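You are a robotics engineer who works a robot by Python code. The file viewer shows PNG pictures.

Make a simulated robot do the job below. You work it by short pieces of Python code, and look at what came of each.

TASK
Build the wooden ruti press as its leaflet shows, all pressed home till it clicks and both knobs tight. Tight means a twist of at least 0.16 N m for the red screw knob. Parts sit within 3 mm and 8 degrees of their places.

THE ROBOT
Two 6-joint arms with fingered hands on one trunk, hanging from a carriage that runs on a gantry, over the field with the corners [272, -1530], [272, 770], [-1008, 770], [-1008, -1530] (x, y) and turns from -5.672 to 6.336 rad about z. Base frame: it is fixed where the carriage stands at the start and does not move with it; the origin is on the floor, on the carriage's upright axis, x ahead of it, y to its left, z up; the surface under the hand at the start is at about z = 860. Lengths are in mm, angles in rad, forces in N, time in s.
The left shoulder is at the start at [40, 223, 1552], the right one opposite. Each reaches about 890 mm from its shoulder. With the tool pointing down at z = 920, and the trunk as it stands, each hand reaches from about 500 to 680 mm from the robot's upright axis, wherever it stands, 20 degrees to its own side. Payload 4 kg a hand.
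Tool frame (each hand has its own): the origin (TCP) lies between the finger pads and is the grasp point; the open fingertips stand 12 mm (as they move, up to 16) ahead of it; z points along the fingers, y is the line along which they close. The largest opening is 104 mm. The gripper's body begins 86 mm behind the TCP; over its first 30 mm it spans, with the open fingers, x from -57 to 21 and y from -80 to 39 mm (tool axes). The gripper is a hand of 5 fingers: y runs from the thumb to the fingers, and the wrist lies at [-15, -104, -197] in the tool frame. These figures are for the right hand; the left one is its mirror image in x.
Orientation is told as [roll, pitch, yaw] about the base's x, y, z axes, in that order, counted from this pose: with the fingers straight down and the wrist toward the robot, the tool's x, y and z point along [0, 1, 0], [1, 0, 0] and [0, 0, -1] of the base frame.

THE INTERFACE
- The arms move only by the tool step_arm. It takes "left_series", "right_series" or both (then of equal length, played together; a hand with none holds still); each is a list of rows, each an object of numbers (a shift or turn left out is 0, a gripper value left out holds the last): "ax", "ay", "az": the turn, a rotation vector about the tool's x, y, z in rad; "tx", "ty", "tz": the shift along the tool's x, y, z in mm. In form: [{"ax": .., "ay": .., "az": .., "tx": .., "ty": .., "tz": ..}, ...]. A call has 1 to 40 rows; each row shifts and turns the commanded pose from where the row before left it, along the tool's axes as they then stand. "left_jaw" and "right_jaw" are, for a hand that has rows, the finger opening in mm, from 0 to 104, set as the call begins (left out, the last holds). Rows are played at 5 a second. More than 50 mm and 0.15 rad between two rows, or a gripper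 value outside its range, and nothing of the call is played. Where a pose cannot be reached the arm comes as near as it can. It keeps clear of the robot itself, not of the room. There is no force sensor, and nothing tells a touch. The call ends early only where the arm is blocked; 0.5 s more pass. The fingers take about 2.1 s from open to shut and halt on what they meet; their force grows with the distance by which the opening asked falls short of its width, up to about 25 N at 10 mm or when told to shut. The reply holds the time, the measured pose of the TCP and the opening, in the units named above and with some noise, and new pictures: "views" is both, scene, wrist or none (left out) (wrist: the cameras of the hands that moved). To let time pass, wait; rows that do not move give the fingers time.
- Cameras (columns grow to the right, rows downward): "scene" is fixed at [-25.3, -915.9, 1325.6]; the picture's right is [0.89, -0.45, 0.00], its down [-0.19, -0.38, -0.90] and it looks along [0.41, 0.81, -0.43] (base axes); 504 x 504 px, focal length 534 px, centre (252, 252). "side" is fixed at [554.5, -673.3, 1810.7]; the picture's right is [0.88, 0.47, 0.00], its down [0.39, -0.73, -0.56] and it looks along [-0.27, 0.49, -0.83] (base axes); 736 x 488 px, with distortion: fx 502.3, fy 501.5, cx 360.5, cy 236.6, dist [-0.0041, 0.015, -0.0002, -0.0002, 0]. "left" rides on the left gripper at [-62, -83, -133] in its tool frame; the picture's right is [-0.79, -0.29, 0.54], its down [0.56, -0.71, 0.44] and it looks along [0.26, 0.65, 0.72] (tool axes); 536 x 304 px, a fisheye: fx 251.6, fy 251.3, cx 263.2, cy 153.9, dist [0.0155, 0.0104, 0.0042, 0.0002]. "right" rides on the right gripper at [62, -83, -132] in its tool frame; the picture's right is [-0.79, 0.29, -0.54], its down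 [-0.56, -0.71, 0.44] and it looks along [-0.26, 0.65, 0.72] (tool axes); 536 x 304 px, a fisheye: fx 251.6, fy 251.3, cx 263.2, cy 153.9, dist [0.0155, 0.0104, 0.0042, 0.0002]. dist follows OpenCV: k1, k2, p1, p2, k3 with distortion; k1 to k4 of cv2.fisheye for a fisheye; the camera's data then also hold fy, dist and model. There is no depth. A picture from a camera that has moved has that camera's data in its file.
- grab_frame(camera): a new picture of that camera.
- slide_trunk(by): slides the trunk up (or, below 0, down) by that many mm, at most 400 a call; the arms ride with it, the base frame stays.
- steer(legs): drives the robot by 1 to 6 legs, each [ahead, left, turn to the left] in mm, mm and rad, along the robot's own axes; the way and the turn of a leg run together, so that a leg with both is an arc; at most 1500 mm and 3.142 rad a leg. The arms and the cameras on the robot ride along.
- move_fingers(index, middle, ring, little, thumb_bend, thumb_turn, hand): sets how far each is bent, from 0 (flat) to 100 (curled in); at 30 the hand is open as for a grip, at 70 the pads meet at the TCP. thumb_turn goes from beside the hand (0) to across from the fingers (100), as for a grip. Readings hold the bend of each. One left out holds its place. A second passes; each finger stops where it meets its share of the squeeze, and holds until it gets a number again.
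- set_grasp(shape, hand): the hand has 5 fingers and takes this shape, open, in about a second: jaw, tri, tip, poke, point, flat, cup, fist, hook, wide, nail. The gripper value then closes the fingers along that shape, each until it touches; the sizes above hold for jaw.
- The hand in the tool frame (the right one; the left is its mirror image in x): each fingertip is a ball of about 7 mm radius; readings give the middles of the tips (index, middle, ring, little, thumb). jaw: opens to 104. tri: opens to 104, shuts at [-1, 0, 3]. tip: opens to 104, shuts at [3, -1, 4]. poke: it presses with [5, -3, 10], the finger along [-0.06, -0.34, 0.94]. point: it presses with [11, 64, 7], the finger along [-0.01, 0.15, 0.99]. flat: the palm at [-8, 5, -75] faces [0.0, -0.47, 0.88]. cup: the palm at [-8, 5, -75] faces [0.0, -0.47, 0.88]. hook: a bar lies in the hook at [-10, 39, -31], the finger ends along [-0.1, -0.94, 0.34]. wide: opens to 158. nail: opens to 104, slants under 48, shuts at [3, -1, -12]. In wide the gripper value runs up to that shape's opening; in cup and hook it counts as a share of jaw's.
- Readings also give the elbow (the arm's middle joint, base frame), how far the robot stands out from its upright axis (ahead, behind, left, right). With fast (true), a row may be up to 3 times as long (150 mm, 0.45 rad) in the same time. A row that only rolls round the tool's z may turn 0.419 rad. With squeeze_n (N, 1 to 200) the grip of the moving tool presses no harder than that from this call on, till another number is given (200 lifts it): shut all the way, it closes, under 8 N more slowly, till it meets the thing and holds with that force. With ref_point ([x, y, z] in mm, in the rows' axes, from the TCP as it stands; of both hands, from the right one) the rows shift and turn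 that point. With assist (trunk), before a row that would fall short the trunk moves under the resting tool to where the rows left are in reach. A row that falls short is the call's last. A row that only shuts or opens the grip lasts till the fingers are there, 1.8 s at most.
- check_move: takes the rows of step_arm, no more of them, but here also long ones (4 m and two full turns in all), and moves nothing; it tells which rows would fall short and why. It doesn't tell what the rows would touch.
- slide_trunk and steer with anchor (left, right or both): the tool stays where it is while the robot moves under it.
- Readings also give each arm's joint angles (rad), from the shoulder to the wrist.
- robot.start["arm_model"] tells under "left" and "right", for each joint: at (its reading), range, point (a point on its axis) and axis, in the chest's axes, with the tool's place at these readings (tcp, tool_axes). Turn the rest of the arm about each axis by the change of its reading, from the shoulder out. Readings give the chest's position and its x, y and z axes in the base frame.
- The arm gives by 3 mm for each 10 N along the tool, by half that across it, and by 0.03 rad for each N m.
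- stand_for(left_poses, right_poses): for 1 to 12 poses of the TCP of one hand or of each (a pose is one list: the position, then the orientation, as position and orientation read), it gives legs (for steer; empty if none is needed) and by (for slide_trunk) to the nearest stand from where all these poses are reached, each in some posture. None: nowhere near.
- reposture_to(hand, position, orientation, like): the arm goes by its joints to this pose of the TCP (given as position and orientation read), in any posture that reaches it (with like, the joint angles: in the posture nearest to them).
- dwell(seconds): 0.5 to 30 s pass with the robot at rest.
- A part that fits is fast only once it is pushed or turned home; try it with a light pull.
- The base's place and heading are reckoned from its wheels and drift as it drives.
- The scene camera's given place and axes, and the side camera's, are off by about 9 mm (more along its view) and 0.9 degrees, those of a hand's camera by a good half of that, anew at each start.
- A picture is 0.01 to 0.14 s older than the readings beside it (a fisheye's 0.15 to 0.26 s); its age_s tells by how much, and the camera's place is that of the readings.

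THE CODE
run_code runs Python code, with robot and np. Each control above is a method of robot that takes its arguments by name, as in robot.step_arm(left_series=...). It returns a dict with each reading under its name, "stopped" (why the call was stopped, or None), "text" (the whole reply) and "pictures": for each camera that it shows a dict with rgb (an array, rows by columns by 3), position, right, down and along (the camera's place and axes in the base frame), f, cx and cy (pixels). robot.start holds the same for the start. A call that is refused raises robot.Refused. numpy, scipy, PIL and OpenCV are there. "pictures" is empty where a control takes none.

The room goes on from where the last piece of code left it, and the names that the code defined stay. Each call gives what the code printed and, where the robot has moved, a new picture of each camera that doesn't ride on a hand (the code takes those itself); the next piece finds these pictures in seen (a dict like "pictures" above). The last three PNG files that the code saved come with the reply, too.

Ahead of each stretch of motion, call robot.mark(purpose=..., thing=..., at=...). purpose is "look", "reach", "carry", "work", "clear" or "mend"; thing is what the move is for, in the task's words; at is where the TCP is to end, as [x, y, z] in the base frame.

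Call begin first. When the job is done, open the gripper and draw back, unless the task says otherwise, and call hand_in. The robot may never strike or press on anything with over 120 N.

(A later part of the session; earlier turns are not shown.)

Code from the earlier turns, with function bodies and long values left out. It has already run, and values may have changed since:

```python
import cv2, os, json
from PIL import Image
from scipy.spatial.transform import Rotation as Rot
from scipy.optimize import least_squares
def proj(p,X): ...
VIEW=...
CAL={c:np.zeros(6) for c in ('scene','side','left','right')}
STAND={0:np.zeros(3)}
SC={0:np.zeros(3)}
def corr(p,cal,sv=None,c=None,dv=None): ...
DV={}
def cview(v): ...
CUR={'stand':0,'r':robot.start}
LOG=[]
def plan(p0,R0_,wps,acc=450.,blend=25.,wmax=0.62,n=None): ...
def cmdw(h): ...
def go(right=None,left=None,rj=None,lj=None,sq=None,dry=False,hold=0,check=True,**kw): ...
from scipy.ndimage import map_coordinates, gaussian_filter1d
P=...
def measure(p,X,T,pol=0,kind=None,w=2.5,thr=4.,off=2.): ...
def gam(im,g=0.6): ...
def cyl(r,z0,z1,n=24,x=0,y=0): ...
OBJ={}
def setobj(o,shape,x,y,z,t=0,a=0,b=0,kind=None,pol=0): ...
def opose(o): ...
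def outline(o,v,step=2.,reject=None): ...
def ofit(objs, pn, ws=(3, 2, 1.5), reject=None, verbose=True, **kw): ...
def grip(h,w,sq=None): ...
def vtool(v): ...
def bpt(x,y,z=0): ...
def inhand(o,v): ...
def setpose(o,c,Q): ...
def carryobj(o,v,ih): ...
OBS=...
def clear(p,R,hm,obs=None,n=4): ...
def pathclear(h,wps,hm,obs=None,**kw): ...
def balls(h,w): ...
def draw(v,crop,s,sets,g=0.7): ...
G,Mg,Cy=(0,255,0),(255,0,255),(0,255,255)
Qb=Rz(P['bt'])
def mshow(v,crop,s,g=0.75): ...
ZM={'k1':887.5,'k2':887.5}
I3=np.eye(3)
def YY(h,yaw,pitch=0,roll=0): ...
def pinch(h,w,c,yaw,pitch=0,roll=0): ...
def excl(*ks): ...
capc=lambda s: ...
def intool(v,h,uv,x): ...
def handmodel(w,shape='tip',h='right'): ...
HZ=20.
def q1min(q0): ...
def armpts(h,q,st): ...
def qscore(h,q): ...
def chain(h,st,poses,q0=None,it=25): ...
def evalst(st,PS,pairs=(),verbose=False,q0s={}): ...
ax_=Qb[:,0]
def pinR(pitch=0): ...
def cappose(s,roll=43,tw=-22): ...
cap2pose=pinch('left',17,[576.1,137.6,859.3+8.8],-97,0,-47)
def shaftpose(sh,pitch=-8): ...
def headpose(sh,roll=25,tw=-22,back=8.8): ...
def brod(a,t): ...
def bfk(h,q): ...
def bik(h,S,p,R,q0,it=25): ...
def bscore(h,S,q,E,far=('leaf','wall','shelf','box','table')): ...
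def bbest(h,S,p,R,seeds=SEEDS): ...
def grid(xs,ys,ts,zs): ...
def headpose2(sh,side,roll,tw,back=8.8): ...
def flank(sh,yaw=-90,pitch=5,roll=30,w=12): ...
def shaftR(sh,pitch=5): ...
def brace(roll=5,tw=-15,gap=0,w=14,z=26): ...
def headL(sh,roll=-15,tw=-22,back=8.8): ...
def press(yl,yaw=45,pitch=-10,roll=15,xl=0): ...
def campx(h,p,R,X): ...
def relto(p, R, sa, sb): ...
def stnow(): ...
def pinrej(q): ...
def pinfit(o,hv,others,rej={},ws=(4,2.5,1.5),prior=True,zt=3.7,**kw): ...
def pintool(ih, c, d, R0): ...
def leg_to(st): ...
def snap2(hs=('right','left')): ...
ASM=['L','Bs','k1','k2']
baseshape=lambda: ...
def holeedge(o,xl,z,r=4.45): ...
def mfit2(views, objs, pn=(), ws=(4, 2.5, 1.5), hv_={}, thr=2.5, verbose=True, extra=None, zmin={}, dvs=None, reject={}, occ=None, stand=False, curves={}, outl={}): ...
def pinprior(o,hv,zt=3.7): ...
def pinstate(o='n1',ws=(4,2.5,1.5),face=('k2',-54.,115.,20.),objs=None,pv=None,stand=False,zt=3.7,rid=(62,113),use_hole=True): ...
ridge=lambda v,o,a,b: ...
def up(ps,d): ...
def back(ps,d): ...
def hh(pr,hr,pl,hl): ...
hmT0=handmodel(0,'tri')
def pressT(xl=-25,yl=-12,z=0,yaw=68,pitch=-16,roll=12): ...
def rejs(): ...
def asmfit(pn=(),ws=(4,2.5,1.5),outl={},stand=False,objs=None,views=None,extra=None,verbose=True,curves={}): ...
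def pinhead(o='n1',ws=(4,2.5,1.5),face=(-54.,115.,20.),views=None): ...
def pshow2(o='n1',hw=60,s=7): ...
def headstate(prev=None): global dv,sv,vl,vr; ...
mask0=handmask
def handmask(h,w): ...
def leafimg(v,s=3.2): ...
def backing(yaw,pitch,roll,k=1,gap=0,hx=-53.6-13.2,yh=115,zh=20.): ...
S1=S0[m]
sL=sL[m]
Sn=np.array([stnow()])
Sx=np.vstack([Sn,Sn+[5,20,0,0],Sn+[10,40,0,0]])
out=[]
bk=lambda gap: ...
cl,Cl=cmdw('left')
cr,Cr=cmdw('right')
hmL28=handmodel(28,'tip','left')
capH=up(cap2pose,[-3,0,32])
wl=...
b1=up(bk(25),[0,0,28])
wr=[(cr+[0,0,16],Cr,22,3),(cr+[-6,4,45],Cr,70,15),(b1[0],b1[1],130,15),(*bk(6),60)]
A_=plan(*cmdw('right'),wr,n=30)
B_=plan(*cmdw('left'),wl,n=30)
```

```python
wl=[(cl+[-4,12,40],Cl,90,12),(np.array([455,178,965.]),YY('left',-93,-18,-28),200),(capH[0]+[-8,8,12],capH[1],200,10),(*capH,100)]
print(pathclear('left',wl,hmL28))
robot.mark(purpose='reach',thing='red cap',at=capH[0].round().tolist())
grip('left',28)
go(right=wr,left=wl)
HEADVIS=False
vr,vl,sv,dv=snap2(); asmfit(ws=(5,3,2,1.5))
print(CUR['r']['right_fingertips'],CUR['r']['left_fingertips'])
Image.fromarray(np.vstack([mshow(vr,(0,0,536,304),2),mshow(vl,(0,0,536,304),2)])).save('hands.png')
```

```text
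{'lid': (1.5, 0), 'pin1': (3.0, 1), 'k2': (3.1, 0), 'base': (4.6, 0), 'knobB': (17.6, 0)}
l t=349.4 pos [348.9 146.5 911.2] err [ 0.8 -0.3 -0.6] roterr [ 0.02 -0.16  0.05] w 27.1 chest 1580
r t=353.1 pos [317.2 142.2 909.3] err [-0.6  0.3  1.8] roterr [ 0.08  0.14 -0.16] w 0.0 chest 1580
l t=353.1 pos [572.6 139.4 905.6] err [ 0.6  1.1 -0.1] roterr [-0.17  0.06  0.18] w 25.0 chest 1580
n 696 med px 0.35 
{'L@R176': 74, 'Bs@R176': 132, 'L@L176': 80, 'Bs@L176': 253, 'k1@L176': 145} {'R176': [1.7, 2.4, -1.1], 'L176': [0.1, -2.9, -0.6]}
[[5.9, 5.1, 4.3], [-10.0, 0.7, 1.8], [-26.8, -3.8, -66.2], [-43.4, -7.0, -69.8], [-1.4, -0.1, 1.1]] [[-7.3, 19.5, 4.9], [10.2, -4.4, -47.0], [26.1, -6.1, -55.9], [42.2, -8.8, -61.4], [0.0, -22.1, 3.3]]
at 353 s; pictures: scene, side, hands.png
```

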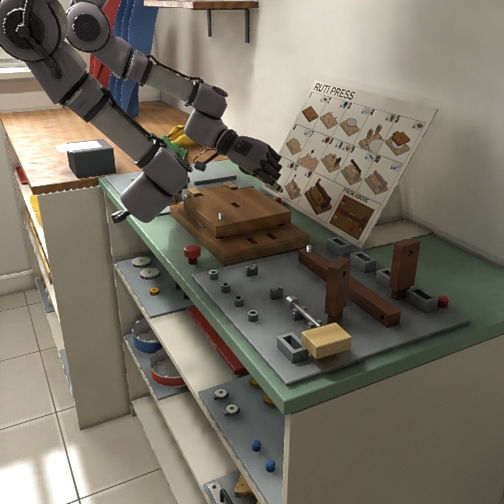

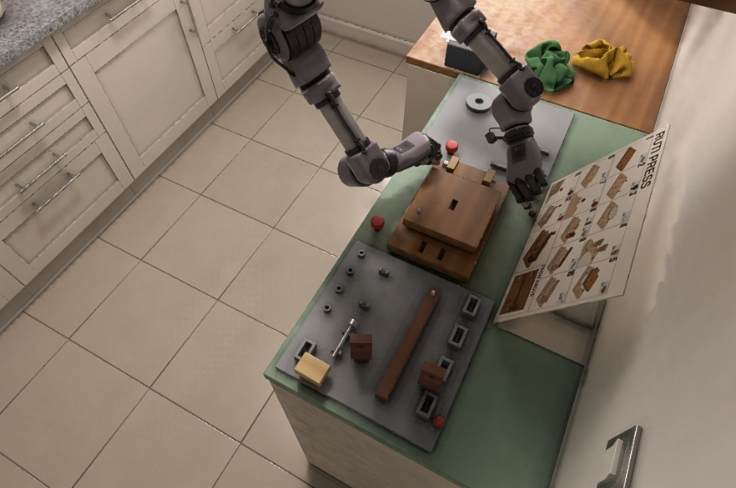

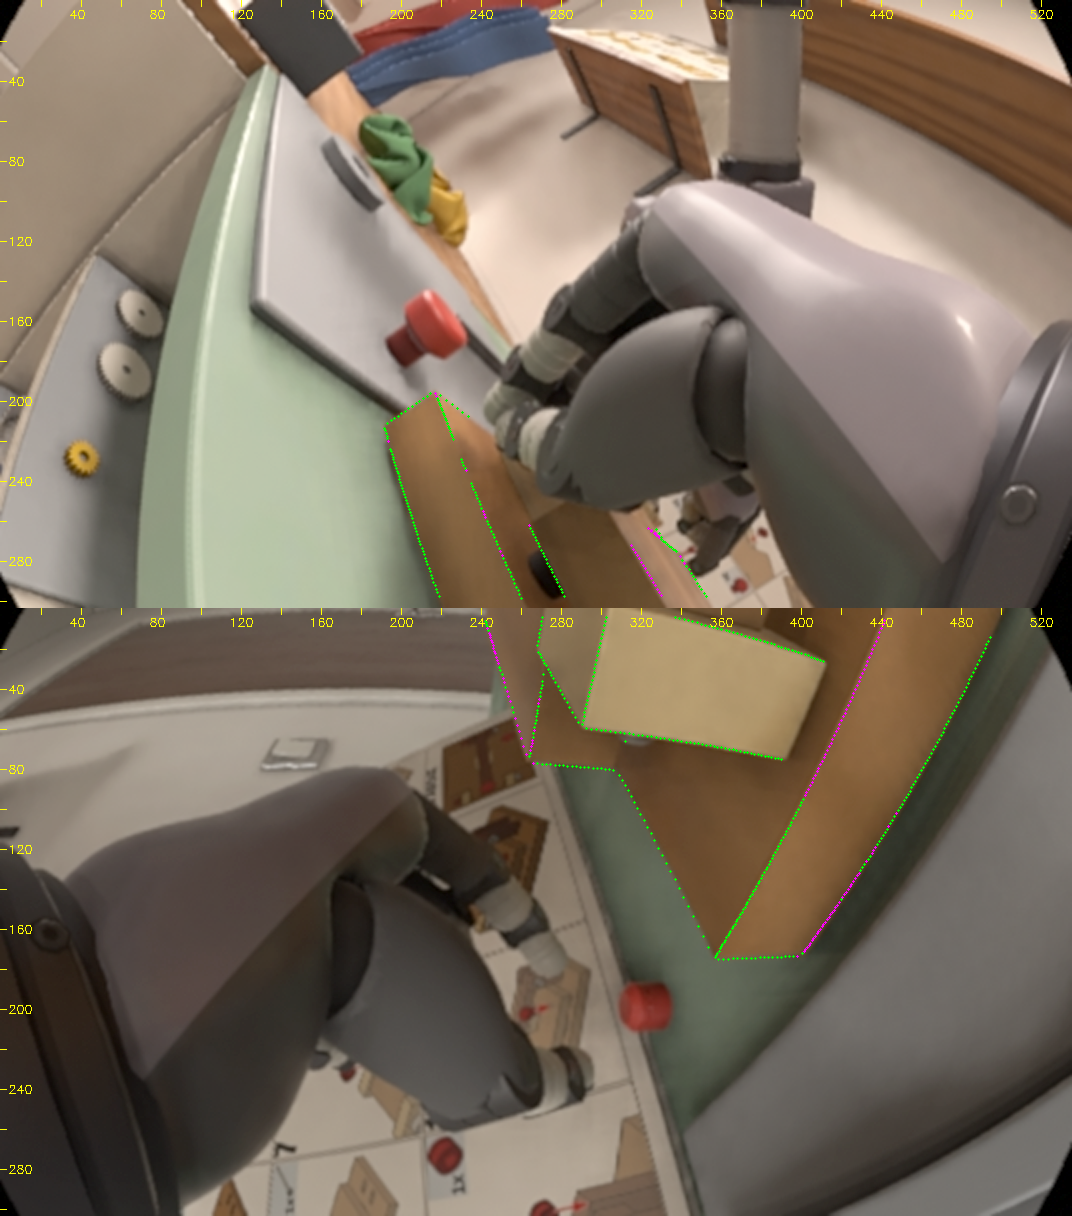

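```python
old=opose('c2')[0].copy()
asmfit(['c2.x','c2.y'],(4,2.5,1.5),outl={vl:['c2']},views=[vl]); print(old,opose('c2')[0],'left err',(vtool(vl)[0]-cmdw('left')[0]).round(1),np.degrees(Rot.from_matrix(vtool(vl)[1]@cmdw('left')[1].T).as_rotvec()).round(2))
Image.fromarray(np.hstack([draw(vl,(295,172,350,227),14,[(outline('c2',vl)()[0],G)]),draw(vl,(195,249,250,304),14,[])])).save('a.png')
tg=pinch('left',17,opose('c2')[0]+[0,0,8.8],-97,0,-47); print(tg[0],clear(*tg,handmodel(25,'tip','left'),None,6))
```

```text
n 530 med px 0.37 c2.x=577.7(0.23) c2.y=137.0(0.16)
{'L@L176': 80, 'Bs@L176': 254, 'k1@L176': 145, 'c2@L176': 43} {'L176': [0.1, -2.9, -0.6]}
[576.075 137.598 859.377] [577.672 136.978 859.377] left err [ 0.1  1.4 -1.1] [-0.02 -0.    0.53]
[576.62  137.731 873.771] {'table': 0.4, 'cap2': 3.3, 'leaf': 4.0, 'mat2': 6.0, 'lid': 6.6, 'rails': 6.8}
at 353 s; pictures: a.png
```

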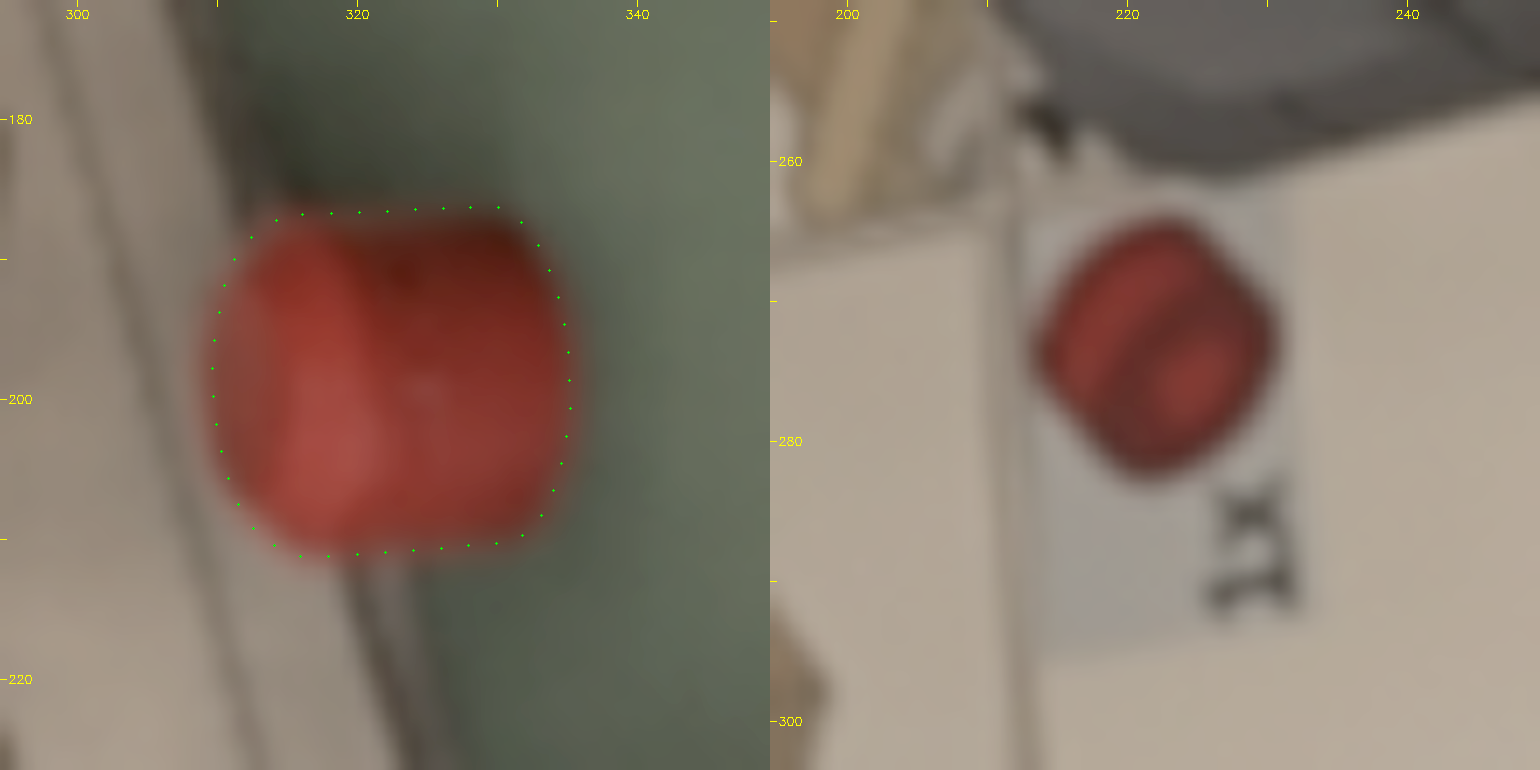

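```python
P['ch']=13.8; P['c2.x']=576.7; P['c2.y']=137.2
tg=pinch('left',17,opose('c2')[0]+[0,0,9.0],-97,0,-47); e=vtool(vl)[0]-cmdw('left')[0]
robot.mark(purpose='reach',thing='red cap',at=tg[0].round().tolist())
go(left=[(tg[0]-[0,e[1],-0.6],tg[1],35)])
vr,vl,sv,dv=snap2()
def capmask(w):
    f=mask0('left',w); return lambda q:f(q) and not (262<q[0]<300 and 184<q[1]<212)
mfit2([vl],ASM,['c2.x','c2.y'],ws=(4,2.5,1.5),hv_={'right':vr,'left':vl},zmin=ZM,reject={vl:capmask(25)},outl={vl:['c2']},extra=lambda:np.array([(P['c2.x']-576.3)/0.8]))
p,R=vtool(vl); print('err',(p-cmdw('left')[0]).round(1),'tips rel cap',(p+np.array(CUR['r']['left_fingertips'])[[0,4]]@R.T-opose('c2')[0]).round(1),(p+balls('left',17)@R.T-opose('c2')[0]).round(1))
Image.fromarray(draw(vl,(230,140,330,260),8,[(outline('c2',vl)()[0],G)])).save('a.png'); Image.fromarray(mshow(vl,(0,0,536,304),2)).save('hands.png')
```

```text
l t=354.4 pos [575.4 139.6 875.6] err [-0.2  3.   1. ] roterr [-0.17 -0.05  0.2 ] w 25.0 chest 1580
n 316 med px 0.21 c2.x=577.9(0.27) c2.y=137.9(0.22)
{'L@L177': 43, 'Bs@L177': 146, 'k1@L177': 84, 'c2@L177': 34} {'L177': [-0.3, -1.8, 0.9]}
err [-0.4  2.3  0.4] tips rel cap [[ -3.9 -19.7  10.1]
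 [ -0.4  22.4   9.8]] [[ -3.4 -15.7  10. ]
 [  0.4  16.8  10.1]]
at 354 s; pictures: scene, side, a.png, hands.png
```

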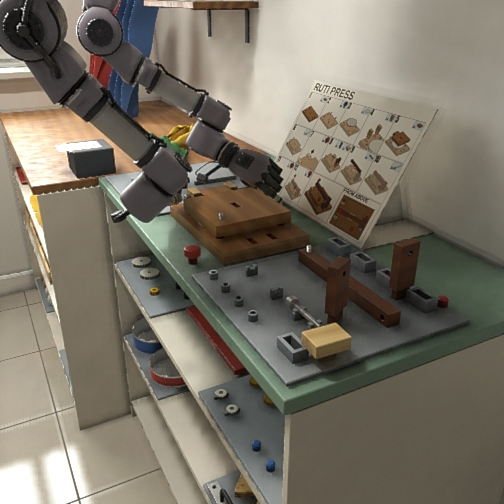

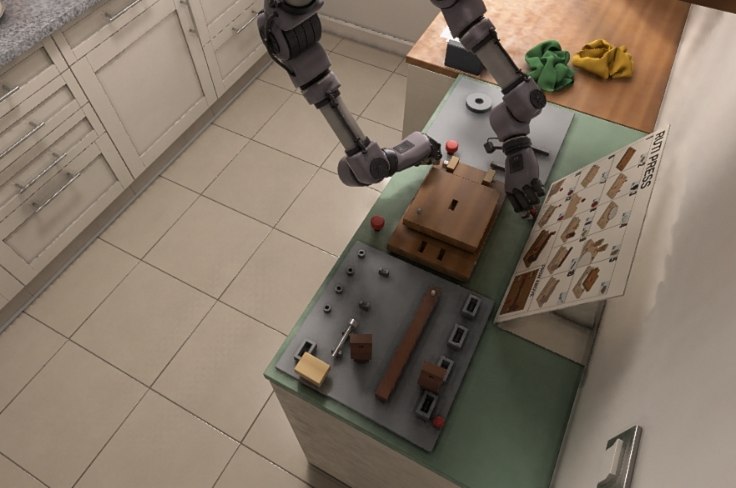

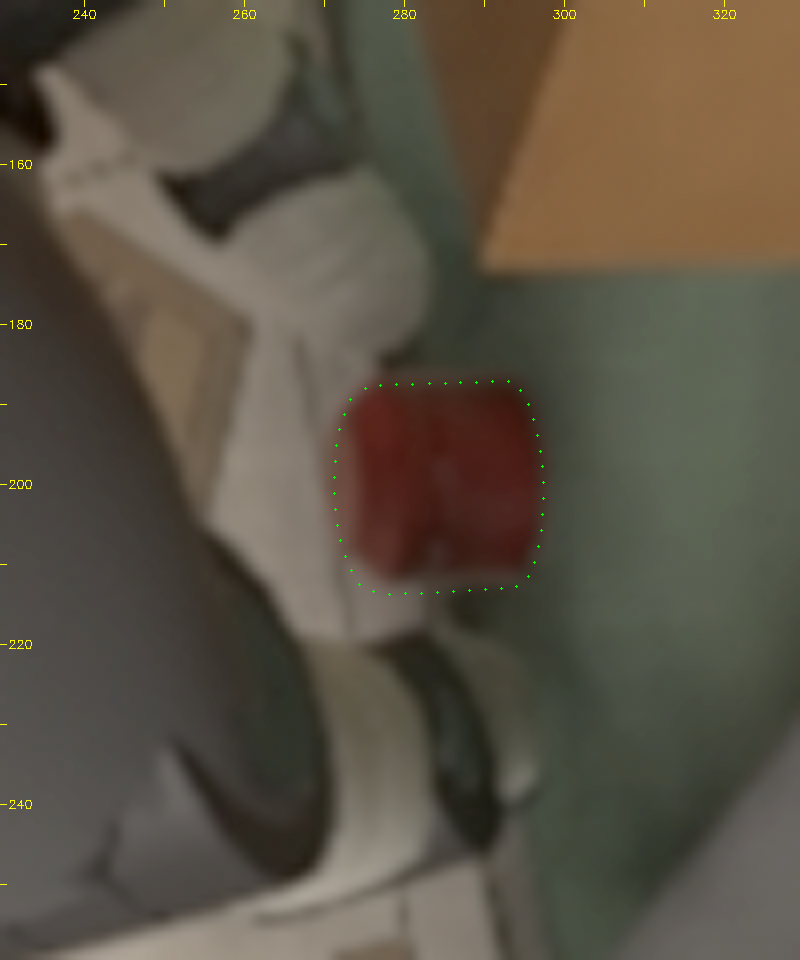

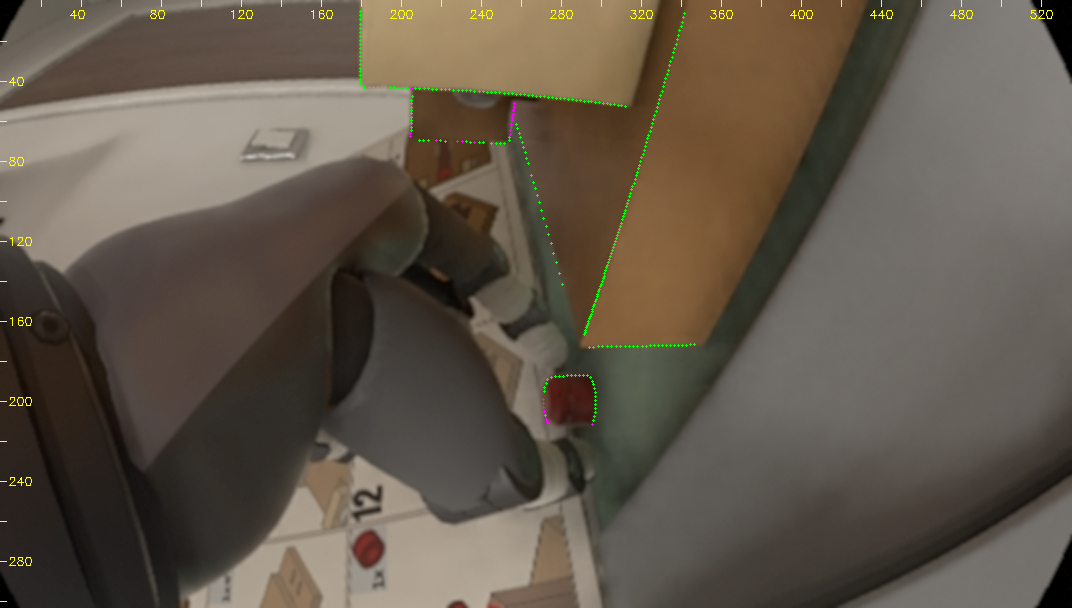

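```python
P['c2.x']=576.4; P['cR']=8.6
c,C=cmdw('left'); go(left=[(c+[0.1,-0.6,-1.2],C,6)])
grip('left',0,20)
vr,vl,sv,dv=snap2()
mfit2([vl],ASM,[],ws=(4,2.5,1.5),hv_={'right':vr,'left':vl},zmin=ZM,reject={vl:mask0('left',15)})
p,R=vtool(vl); print('err',(p-cmdw('left')[0]).round(1),'tips rel cap',(p+np.array(CUR['r']['left_fingertips'])[[0,4]]@R.T-opose('c2')[0]).round(1))
g0=vl; ihc=inhand('c2',vl); im0=draw(vl,(240,160,320,240),10,[(outline('c2',vl)()[0],G)],g=0.6)
robot.mark(purpose='carry',thing='red cap',at=[488,146,912])
c,C=cmdw('left'); go(left=[(c+[-3,3,32],C,60)])
vr,vl,sv,dv=snap2(); mfit2([vl],ASM,[],ws=(4,2.5,1.5),hv_={'right':vr,'left':vl},zmin=ZM,reject={vl:mask0('left',15)}); carryobj('c2',vl,ihc)
Image.fromarray(np.hstack([im0,draw(vl,(240,160,320,240),10,[(outline('c2',vl)()[0],G)],g=0.6)])).save('a.png')
```

```text
l t=355.2 pos [576.7 139.4 873.4] err [1.  3.4 0. ] roterr [-0.06 -0.05  0.2 ] w 25.0 chest 1580
l t=356.5 pos [576.7 139.2 873.1] err [ 1.   3.2 -0.3] roterr [-0.17  0.06  0.18] w 11.9 chest 1580
n 269 med px 0.19 
{'L@L178': 41, 'Bs@L178': 138, 'k1@L178': 84} {'L178': [-1.8, -2.2, 0.4]}
err [ 0.3  2.3 -0.5] tips rel cap [[ -1.6 -10.4   8. ]
 [  2.9  14.7  11.3]]
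l t=357.8 pos [574.2 141.2 904.9] err [ 1.5  2.2 -0.5] roterr [-0.17  0.06  0.18] w 12.3 chest 1580
n 467 med px 0.37 
{'L@L179': 73, 'Bs@L179': 254, 'k1@L179': 134} {'L179': [-0.6, -1.8, -1.4]}
at 358 s; pictures: scene, side, a.png
```

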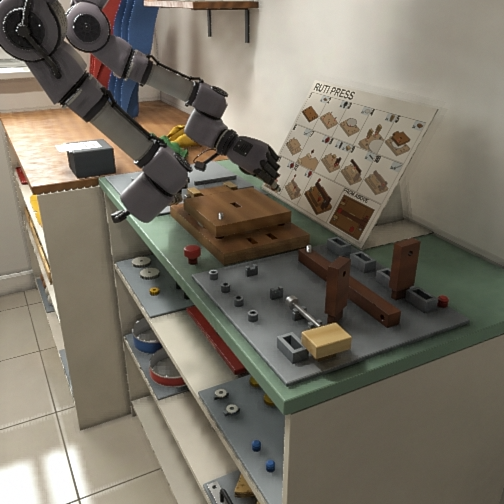

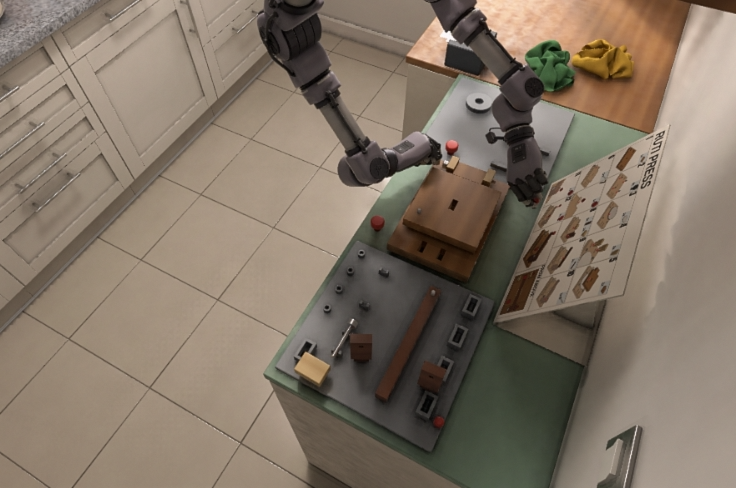

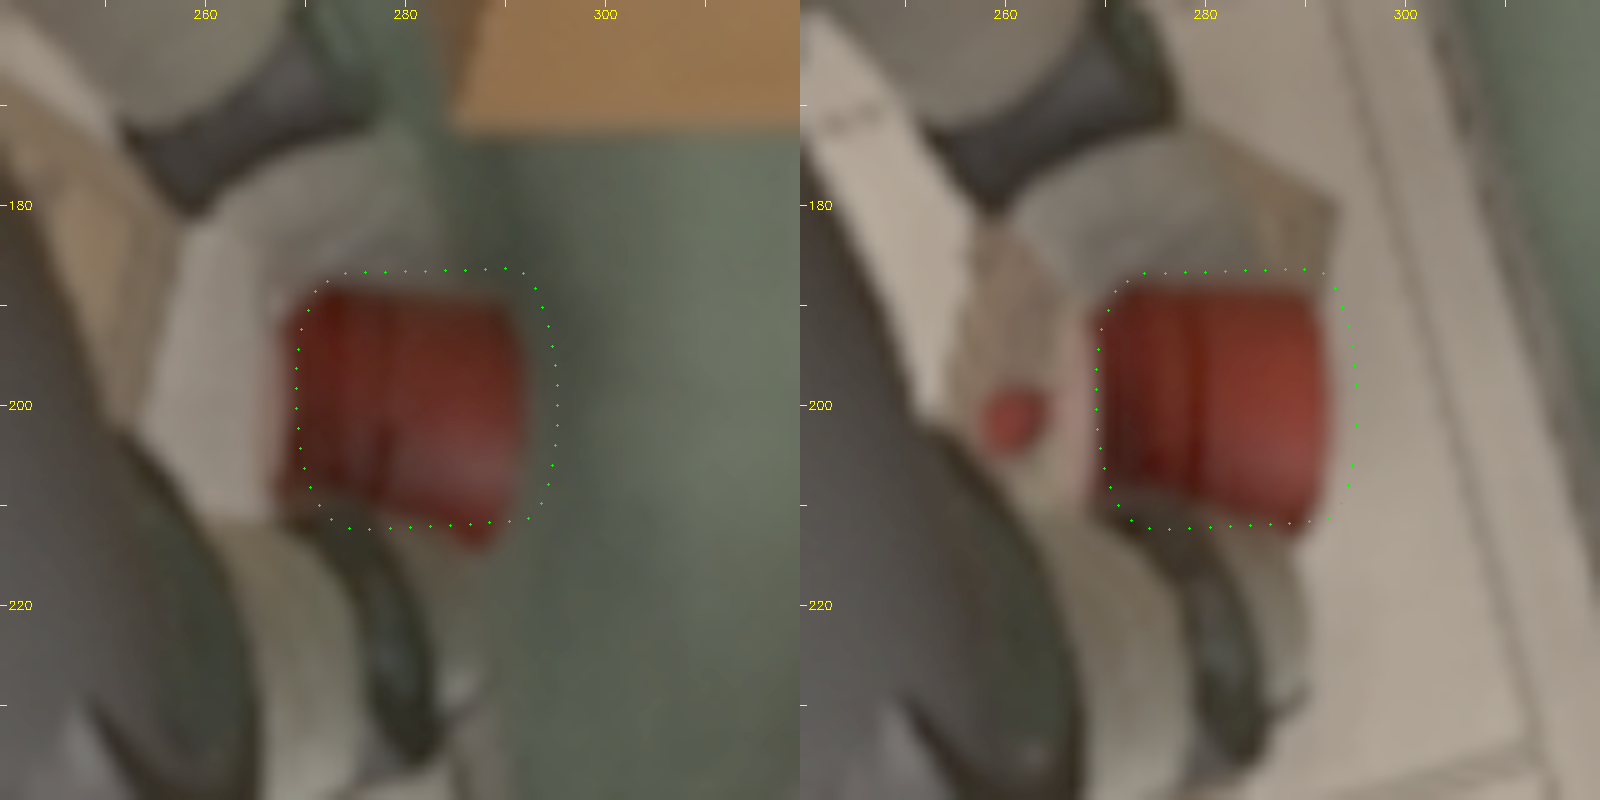

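```python
P.update(cR=8.5,cR2=8.3,ch=13.8,cg=8.3)
capshape=lambda:[np.vstack([cyl(P['cR2']-0.4,0,1),cyl(P['cR2'],0.5,8),cyl(P['cR'],9.3,P['ch']-2.2),cyl(P['cR']-0.7,9.3,P['ch']-0.7),cyl(P['cR']-2.2,9.3,P['ch'])])]
OBJ['c1']=(capshape,0,None); OBJ['c2']=(capshape,0,None)
def groove(v,o,rej=None,half=1.0):
    # dark line round the cap, on the side that faces the camera -> residuals
    cam=cview(v); c,Q=opose(o); d=(cam['position']-c)@Q; a=np.arctan2(d[1],d[0])+np.linspace(-half,half,15); L=lambda:np.c_[8.2*np.cos(a),8.2*np.sin(a),np.full(15,P['cg'])]
    U=proj(cam,c+L()@Q.T); n=proj(cam,c+(L()+[0,0,1])@Q.T)-U; n/=np.linalg.norm(n,axis=1)[:,None]; s=np.arange(-3,3.01,0.125); img=gaussian_filter1d(gaussian_filter1d(cam['rgb'].astype(float).mean(2),0.5,0),0.5,1)
    pr=map_coordinates(img,[U[:,1:2]+s*n[:,1:2],U[:,0:1]+s*n[:,0:1]],order=3); cu=gaussian_filter1d(pr,5,axis=1,order=2); k=np.argmax(cu[:,5:-5],1)+5; E=U+s[k][:,None]*n; ok=(cu[np.arange(15),k]*64>0.8)&np.array([not(rej and rej(q)) for q in E])
    def f():
        c,Q=opose(o); r=(((proj(cview(v),c+L()@Q.T)-E)*n).sum(1)/0.4)[ok]; return np.sign(r)*1.5*np.sqrt(np.log1p((r/1.5)**2))
    return f,E[ok]
ih_keep=ihc
setobj('ct',capshape,576.3,137.6,859.3)
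ofit({'ct':['L177','L176','R47','R46','R16']},['ct.x','ct.y','ct.z','cR','cR2','ch'],ws=(2,1.5,1.2))
ims=[]
for v in ('L177','L176','R47'):
    f,E=groove(v,'ct'); print(v,(f()*0.4).round(1)); u=proj(cview(v),opose('ct')[0]+[0,0,7]); cr=(int(u[0])-20,int(u[1])-20,int(u[0])+20,int(u[1])+20); im=draw(v,cr,14,[(outline('ct',v)()[0],G)],g=0.5)
    for a in E: cv2.circle(im,(int((a[0]-cr[0]+.5)*14),int((a[1]-cr[1]+.5)*14)),2,(0,255,255),-1)
    ims.append(im)
Image.fromarray(np.hstack(ims)).save('a.png')
```

```text
n 168 med px 0.25 ct.x=575.9(0.09) ct.y=138.0(0.059) ct.z=859.5(0.1) cR=8.79(0.077) cR2=8.33(0.1) ch=13.3(0.14)
{'ct@L177': 38, 'ct@L176': 36, 'ct@R47': 27, 'ct@R46': 31, 'ct@R16': 30}
L177 [-1.  -1.  -1.  -0.8 -0.8 -0.9 -1.  -0.6 -0.6 -0.6 -0.8 -0.5 -0.2]
L176 [-0.7 -0.8 -0.6 -0.7 -0.8  1.   0.9 -0.6  0.9 -0.8 -0.5 -0.5  0.1]
R47 [-0.5 -0.7 -0.8 -0.7 -0.7 -0.7 -0.8 -0.8 -0.8  0.2 -0.8 -0.8 -0.8 -0.8 -0.7]
at 358 s; pictures: a.png
```

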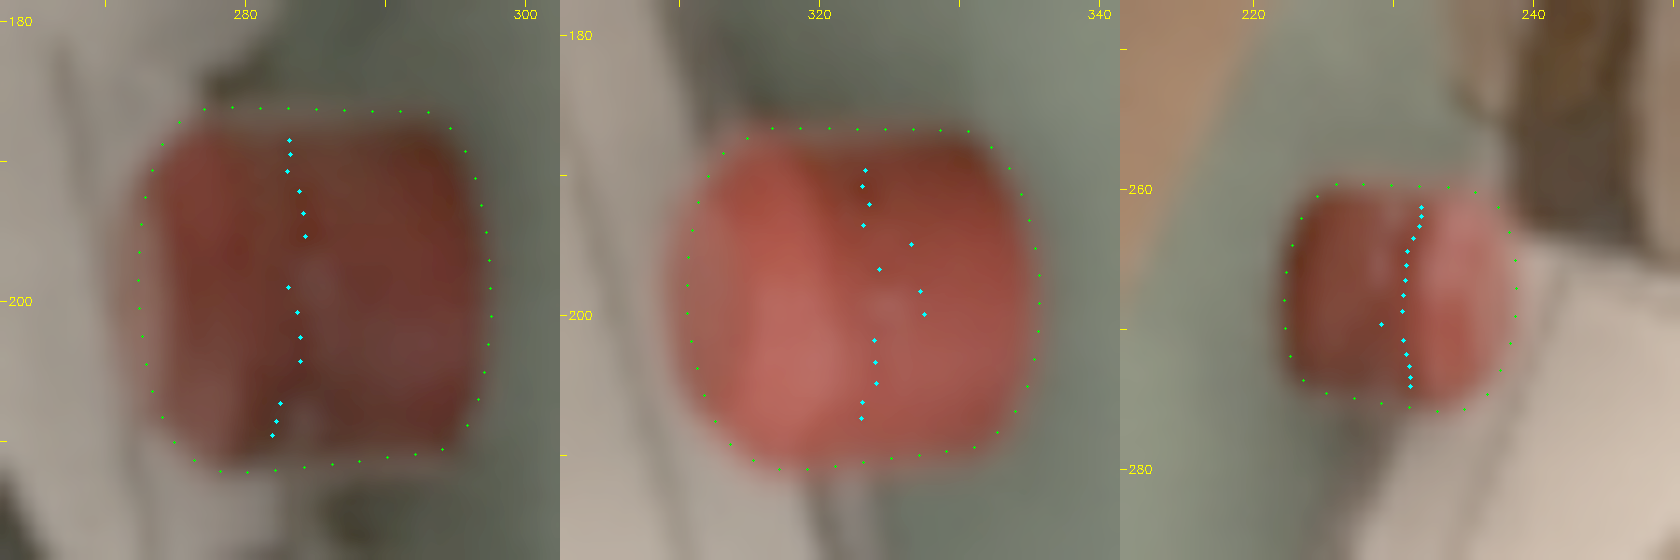

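```python
P.update(cR=8.55,cR2=8.4,ch=13.7,cg=8.9)
def caprej(q): return (q[1]>207.5 and q[0]<287) or q[1]>211.5
def capfit(o,v,ih0,ws=(3,2,1.5),others=(),show=True,sd=(0.7,0.12)):
    def prior():
        c,Q=opose(o); p,R=vtool(v); m=(c+8.8*Q[:,2]-p)@R; m0=ih0[0]+8.8*ih0[1][:,2]; ry=(p-cview(v)['position'])@R; ry/=np.linalg.norm(ry); a=R.T@Q[:,2]
        return np.r_[(m-m0)@ry/sd[0],(a-ih0[1][:,2])/sd[1]]
    setpose(o,*(lambda p,R:(p+R@ih0[0],R@ih0[1]))(*vtool(v)))
    # free the pose about the present one, by small turns
    c0,Q0=opose(o); OBJ[o]=((lambda Qx:lambda:capshape())(0),0,None)
    x=np.zeros(5)
    def put(x): setpose(o,c0+x[:3],Rot.from_rotvec(Q0[:,0]*x[3]+Q0[:,1]*x[4]).as_matrix()@Q0)
    for w in ws:
        put(x); M=[]
        for u in (v,*others):
            fn=outline(o,u,step=1.5,reject=caprej if u==v else None); ok,e,n=measure(cview(u),*fn(),0,None,w,2.5); M.append((u,fn,ok,e,n))
        gf,GE=groove(v,o,caprej)
        def res(x):
            put(x); r=np.concatenate([((proj(cview(u),fn()[0])-e)*n).sum(1)[ok]/0.45 for u,fn,ok,e,n in M]); return np.r_[np.sign(r)*1.5*np.sqrt(np.log1p((r/1.5)**2)),gf(),prior()]
        s=least_squares(res,x,x_scale=[1,1,1,.1,.1]); x=s.x
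    put(x); sd_=np.sqrt(np.diag(np.linalg.inv(s.jac.T@s.jac))); ih=inhand(o,v)
    print('cap centre in tool',(ih[0]+8.8*ih[1][:,2]).round(2),'axis',ih[1][:,2].round(3),'turn deg',np.degrees(x[3:]).round(1),'sd',sd_[:3].round(2),np.degrees(sd_[3:]).round(1))
    if show:
        cr=(255,175,305,225); im=draw(v,cr,16,[(outline(o,v,step=1.5)()[0],G)],g=0.5)
        for a in GE: cv2.circle(im,(int((a[0]-cr[0]+.5)*16),int((a[1]-cr[1]+.5)*16)),2,(0,255,255),-1)
        c,Q=opose(o); a=np.linspace(0,6.283,40)
        for u in proj(cview(v),c+np.c_[8.2*np.cos(a),8.2*np.sin(a),0*a+8.9]@Q.T): cv2.circle(im,(int((u[0]-cr[0]+.5)*16),int((u[1]-cr[1]+.5)*16)),1,(255,0,255),-1)
        Image.fromarray(im).save('c.png')
    return ih
# prior: cap where it stood, as seen from the hand just before closing, centred between the closed tips
setpose('c2',np.array([576.1,137.9,859.4]),I3); ih0=inhand('c2',g0); print((ih0[0]+8.8*ih0[1][:,2]).round(2),ih0[1][:,2].round(3),np.array(CUR['r']['left_fingertips'])[[0,4]])
T_=np.mean([np.array(l['left_fingertips'])[[0,4]] for l in LOG[-2:]],0); print(T_,T_.mean(0))
ihc=capfit('c2',vl,ih0,sd=(1.0,0.15))
```

```text
[-3.34 -0.31  3.29] [ 0.713  0.158 -0.683] [[ -6.    9.8   4. ]
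 [  0.4 -14.8   1.3]]
[[ -6.     9.8    4.  ]
 [  1.4  -14.6    1.85]] [-2.3   -2.4    2.925]
cap centre in tool [-2.07 -0.44  3.39] axis [ 0.735  0.243 -0.633] turn deg [5.  2.9] sd [0.68 0.52 0.23] [0.8 0.7]
at 358 s; pictures: c.png
```

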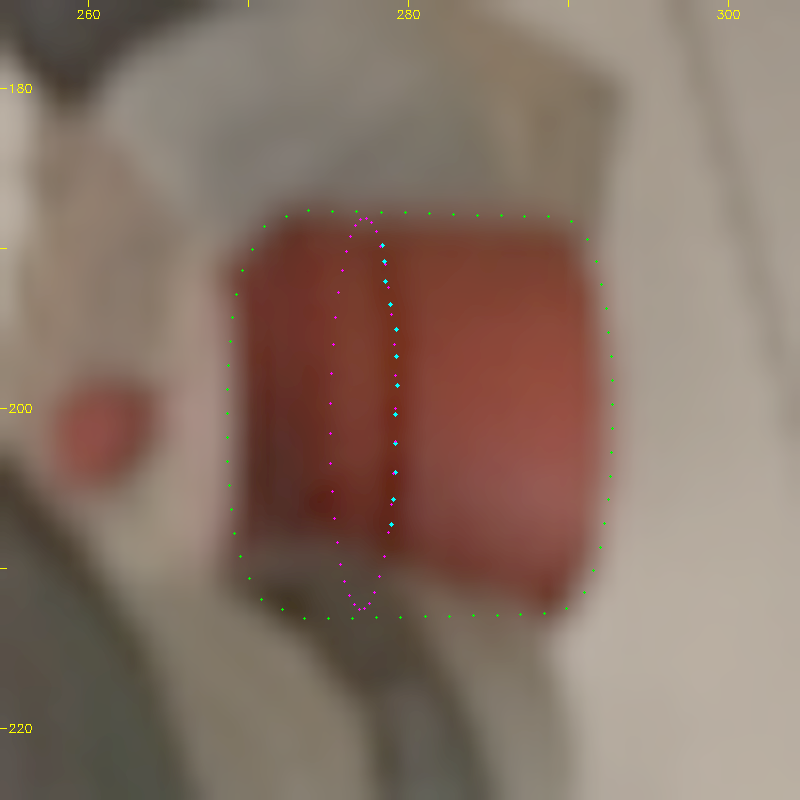

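```python
def grey(v):
    k=v+'g'; V=dict(VIEW[v]); p=dict(V['p']); p.pop('_f',None); y=p['rgb'].astype(np.float32)@np.array([.299,.587,.114],np.float32); p['rgb']=np.repeat(y[...,None],3,2); V['p']=p; return corr(p,CAL[V['cam']],None if V['stand'] is None else STAND[V['stand']],None if V['stand'] is None else SC[V['stand']],DV.get(v))
def caprej(q): return (q[1]>206.5 and q[0]<287.5) or q[0]<272
def capfit(o,v,ih0,ws=(2.5,1.5,1.2),others=(),show=True,sd=(0.7,0.12),rej=None):
    rej=rej or caprej
    def prior():
        c,Q=opose(o); p,R=vtool(v); m=(c+8.8*Q[:,2]-p)@R; m0=ih0[0]+8.8*ih0[1][:,2]; ry=(p-cview(v)['position'])@R; ry/=np.linalg.norm(ry); a=R.T@Q[:,2]
        return np.r_[(m-m0)@ry/sd[0],(a-ih0[1][:,2])/sd[1]]
    p,R=vtool(v); c0,Q0=p+R@ih0[0],R@ih0[1]; x=np.zeros(5)
    def put(x): setpose(o,c0+x[:3],Rot.from_rotvec(Q0[:,0]*x[3]+Q0[:,1]*x[4]).as_matrix()@Q0)
    for w in ws:
        put(x); M=[]
        for u in (v,*others):
            fn=outline(o,u,step=1.2,reject=rej if u==v else None); ok,e,n=measure(grey(u) if u==v else cview(u),*fn(),0,None,w,2.5); M.append((u,fn,ok,e,n))
        gf,GE=groove(v,o,rej)
        def res(x):
            put(x); r=np.concatenate([((proj(cview(u),fn()[0])-e)*n).sum(1)[ok]/0.45 for u,fn,ok,e,n in M]); return np.r_[np.sign(r)*1.5*np.sqrt(np.log1p((r/1.5)**2)),gf(),prior()]
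        s=least_squares(res,x,x_scale=[1,1,1,.1,.1]); x=s.x
    put(x); sd_=np.sqrt(np.diag(np.linalg.inv(s.jac.T@s.jac))); ih=inhand(o,v)
    print('cap centre in tool',(ih[0]+8.8*ih[1][:,2]).round(2),'axis',ih[1][:,2].round(3),'turn deg',np.degrees(x[3:]).round(1),'sd',sd_[:3].round(2),np.degrees(sd_[3:]).round(1))
    if show:
        u=proj(cview(v),opose(o)[0]+7*opose(o)[1][:,2]); cr=(int(u[0])-25,int(u[1])-25,int(u[0])+25,int(u[1])+25); im=draw(v,cr,16,[(outline(o,v,step=1.5)()[0],G)],g=0.5)
        for a in list(GE)+list(M[0][3][M[0][2]]): cv2.circle(im,(int((a[0]-cr[0]+.5)*16),int((a[1]-cr[1]+.5)*16)),2,(0,255,255),-1)
        Image.fromarray(im).save('c.png')
    return ih
# shape check on the standing cap, brightness only
setobj('ct',capshape,576.1,137.9,859.4)
for v in ('L177','L176'):
    fn=outline('ct',v,step=3); ok,e,n=measure(grey(v),*fn(),0,None,2,2.5); U=proj(cview(v),fn()[0]); cen=U.mean(0); sg=np.sign(((U-cen)*n).sum(1))
    print(v,[(tuple(u.round().astype(int).tolist()),round(float(d),1)) for u,d,k in zip(U,((e-U)*n).sum(1)*sg,ok) if k])
ihc=capfit('c2',vl,ih0,sd=(1.0,0.15))
```

```text
L177 [((273, 190), 0.0), ((272, 193), 0.6), ((272, 196), -1.8), ((272, 202), 2.1), ((273, 205), 1.8), ((273, 207), 0.1), ((275, 210), -0.3), ((277, 212), 0.3), ((280, 212), 0.4), ((283, 212), -0.1), ((286, 211), -0.5), ((289, 211), -0.7), ((292, 211), -0.4), ((295, 210), 0.1), ((297, 208), -0.0), ((297, 205), 0.0), ((298, 202), -0.1), ((298, 199), 0.0), ((297, 196), -0.0), ((297, 193), -0.1), ((296, 190), -0.1), ((295, 187), -0.3), ((292, 186), -0.8), ((289, 186), -0.9), ((286, 186), -1.1), ((283, 187), -1.3), ((280, 187), 1.0), ((277, 187), -0.9), ((274, 188), -0.5)]
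L176 [((312, 190), -0.2), ((311, 193), 1.9), ((310, 196), 1.4), ((310, 199), 1.3), ((310, 202), 1.1), ((311, 205), 1.1), ((312, 208), 0.3), ((314, 210), 0.2), ((317, 211), 0.6), ((323, 210), 0.1), ((329, 210), 0.5), ((332, 209), 0.5), ((334, 207), -0.3), ((336, 201), 1.9), ((336, 198), -0.3), ((336, 195), -0.4), ((335, 193), -0.3), ((334, 190), -0.4), ((332, 187), -0.0), ((329, 187), -0.0), ((326, 187), -0.2), ((323, 187), -1.1), ((320, 187), -1.2), ((317, 187), 0.6), ((314, 188), 1.7)]
cap centre in tool [-2.24 -0.85  2.66] axis [ 0.722  0.251 -0.645] turn deg [5.4 2. ] sd [0.64 0.47 0.33] [1.1 1.3]
at 358 s; pictures: c.png
```

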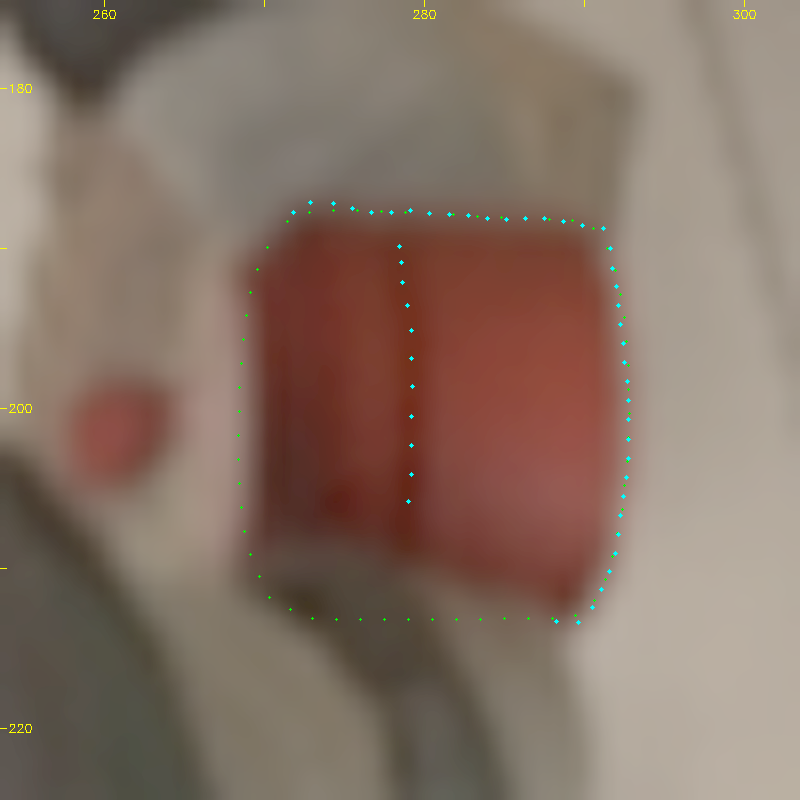

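```python
OBS.pop('cap2',None)
def captool(ih,c,d,R0):
    a=R0@ih[1][:,2]; ax=np.cross(a,d); R=Rot.from_rotvec(ax/np.linalg.norm(ax)*np.arcsin(np.linalg.norm(ax))).as_matrix()@R0; return np.asarray(c,float)-R@ih[0],R
print(ihc[0],ihc[1][:,2],HZ,ax_)
cp=lambda s,ih=None:captool(ih or ihc,bpt(53.8+s,115,HZ-0.3),ax_,cappose(0)[1])
hmL=handmodel(15,'tip','left')
for s in (1,10,14,18): 
    p,R=cp(s); print(s,p.round(1),np.degrees(Rot.from_matrix(R@cappose(0)[1].T).as_rotvec()).round(1),clear(p,R,hmL,n=6))
print(cmdw('left'))
c0=cmdw('left')
p,R=cp(16)
wps=[(p+[14,0,6],R,120),(p,R,40)]
print(pathclear('left',wps,hmL))
# cap clearance along the way
ps=plan(*cmdw('left'),wps,n=30)
for q,Rq in ps[::3]:
    cc=q+Rq@(ihc[0]+7*ihc[1][:,2]); print(cc.round(1),{k:round(float(OBS[k](cc[None])[0]),1) for k in ('base','lid','k1','pin1')},clear(q,Rq,hmL,n=3))
go(left=wps,dry=True)
print(CUR['r']['left_joints'] if 'left_joints' in CUR['r'] else list(CUR['r']))
```

```text
[-8.597 -3.051  8.338] [ 0.722  0.251 -0.645] 20.0 [1.    0.011 0.   ]
1 [476.9 147.  907.4] [ 0.  -0.5  5.5] {'k1': -1.1, 'pin1': 2.7, 'lid': 5.8, 'base': 6.2, 'mat2': 27.8, 'table': 34.1}
10 [485.9 147.1 907.4] [ 0.  -0.5  5.5] {'pin1': 4.3, 'lid': 5.9, 'base': 6.2, 'k1': 7.9, 'mat2': 27.8, 'leaf': 30.0}
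14 [489.9 147.1 907.4] [ 0.  -0.5  5.5] {'lid': 5.9, 'base': 6.2, 'pin1': 6.7, 'k1': 11.9, 'leaf': 26.7, 'mat2': 27.8}
18 [493.9 147.2 907.4] [ 0.  -0.5  5.5] {'lid': 6.0, 'base': 6.2, 'pin1': 9.7, 'k1': 15.9, 'leaf': 23.4, 'mat2': 27.8}
(array([572.748, 138.992, 905.371]), array([[ 0.691,  0.001,  0.723],
       [ 0.118, -0.987, -0.11 ],
       [ 0.713,  0.161, -0.682]]))
{'lid': (5.9, 59), 'base': (6.2, 59), 'pin1': (8.2, 59), 'k1': (13.9, 59), 'leaf': (18.1, 50)}
[572.5 139.5 900.1] {'base': 68.6, 'lid': 79.7, 'k1': 108.8, 'pin1': 99.5} {'lid': 23.5, 'leaf': 23.8, 'mat2': 31.1}
[564.6 140.2 900.9] {'base': 61.1, 'lid': 72.4, 'k1': 101.0, 'pin1': 91.5} {'lid': 30.1, 'leaf': 30.6, 'mat2': 30.8}
[555.2 141.  902.2] {'base': 52.4, 'lid': 63.9, 'k1': 91.7, 'pin1': 82.2} {'mat2': 30.6, 'table': 33.2, 'lid': 34.2}
[546.  141.9 903.5] {'base': 44.1, 'lid': 55.9, 'k1': 82.4, 'pin1': 72.9} {'mat2': 30.7, 'table': 33.7, 'lid': 34.0}
[536.8 142.8 905.1] {'base': 36.5, 'lid': 48.3, 'k1': 73.2, 'pin1': 63.7} {'base': 28.6, 'lid': 30.5, 'mat2': 31.0}
[527.8 143.7 906.9] {'base': 30.1, 'lid': 41.6, 'k1': 64.2, 'pin1': 54.6} {'base': 20.6, 'lid': 25.1, 'mat2': 31.5}
[518.9 144.7 908.7] {'base': 25.6, 'lid': 36.0, 'k1': 55.3, 'pin1': 45.7} {'base': 14.1, 'lid': 18.4, 'mat2': 32.3}
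[510.1 145.7 910.7] {'base': 24.0, 'lid': 32.1, 'k1': 46.6, 'pin1': 37.0} {'base': 10.9, 'lid': 12.6, 'leaf': 29.4}
[501.9 146.7 912.6] {'base': 25.3, 'lid': 30.5, 'k1': 38.3, 'pin1': 28.8} {'lid': 9.2, 'base': 11.9, 'leaf': 18.8}
[492.6 146.9 909.5] {'base': 22.3, 'lid': 30.1, 'k1': 29.1, 'pin1': 19.5} {'lid': 6.9, 'base': 8.8, 'pin1': 12.7}
16 rows every row is in reach
left fingertips at the last pose, as now bent (base frame): [[487.0, 136.0, 912.0], [535.0, 171.0, 939.0], [551.0, 176.0, 932.0], [566.0, 181.0, 924.0], [487.0, 160.0, 902.0]]
['stopped', 'text', 'clock', 'left_position', 'left_orientation', 'left_gripper_width', 'left_shape', 'left_bend', 'left_fingertips', 'left_joint angles', 'left_elbow', 'right_position', 'right_orientation', 'right_gripper_width', 'right_shape', 'right_bend', 'right_fingertips', 'right_joint angles', 'right_elbow', "left joints allow a turn about the tool's z of", 'trunk travel left (down, up)', 'robot x, y, heading', 'stands out', 'chest position', 'chest axes', 'pictures']
at 358 s; pictures: scene, side
```

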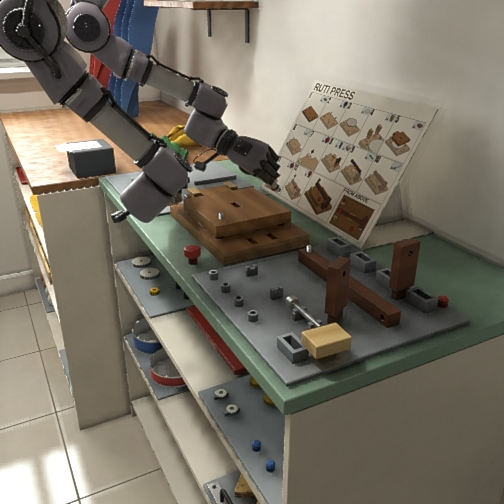

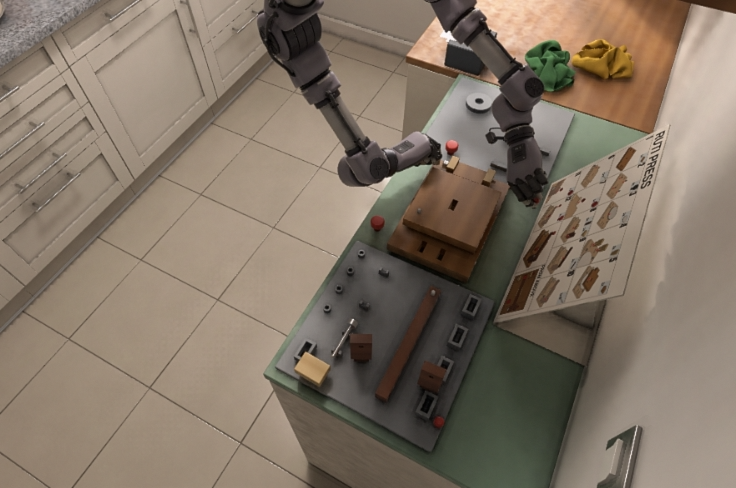

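```python
r=CUR['r']; print(r['right_fingertips'],r['left_fingertips'])
vr,vl,sv,dv=snap2(); asmfit(verbose=True)
p,R=vtool(vr); print('right err',(p-cmdw('right')[0]).round(1), 'left err',(vtool(vl)[0]-cmdw('left')[0]).round(1))
T=np.array(r['right_fingertips']); print(T)
TR=np.array([[5.9,5.1,4.3],[-10,0.7,1.8],[-1.4,-0.1,1.1]])
print('tips base-local',((p+TR@R.T-bpt(0,0,0))@Qb).round(1))
print('pin',((opose('n1')[0]-bpt(0,0,0))@Qb).round(1))
Image.fromarray(np.vstack([cv2.resize(gam(cview(v)['rgb'],0.7),None,fx=2,fy=2) for v in (vr,vl)])).save('a.png')
```

```text
[[5.9, 5.1, 4.3], [-10.0, 0.7, 1.8], [-26.8, -3.8, -66.2], [-43.4, -7.0, -69.8], [-1.4, -0.1, 1.1]] [[-6.0, 9.8, 4.0], [9.9, -2.4, -57.7], [26.9, -4.8, -65.1], [43.3, -8.1, -70.9], [0.4, -14.8, 1.3]]
n 673 med px 0.33 
{'L@R180': 74, 'Bs@R180': 125, 'L@L180': 74, 'Bs@L180': 254, 'k1@L180': 134} {'R180': [1.1, 2.9, -1.1], 'L180': [-0.6, -1.8, -1.4]}
right err [1.9 2.5 0.6] left err [-0.1  1.4 -2. ]
[[  5.9   5.1   4.3]
 [-10.    0.7   1.8]
 [-26.8  -3.8 -66.2]
 [-43.4  -7.  -69.8]
 [ -1.4  -0.1   1.1]]
tips base-local [[-91.5 123.   19. ]
 [-80.8 111.   23.3]
 [-88.3 114.2  20.5]]
pin [-53.6 115.   19.7]
at 358 s; pictures: a.png
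```

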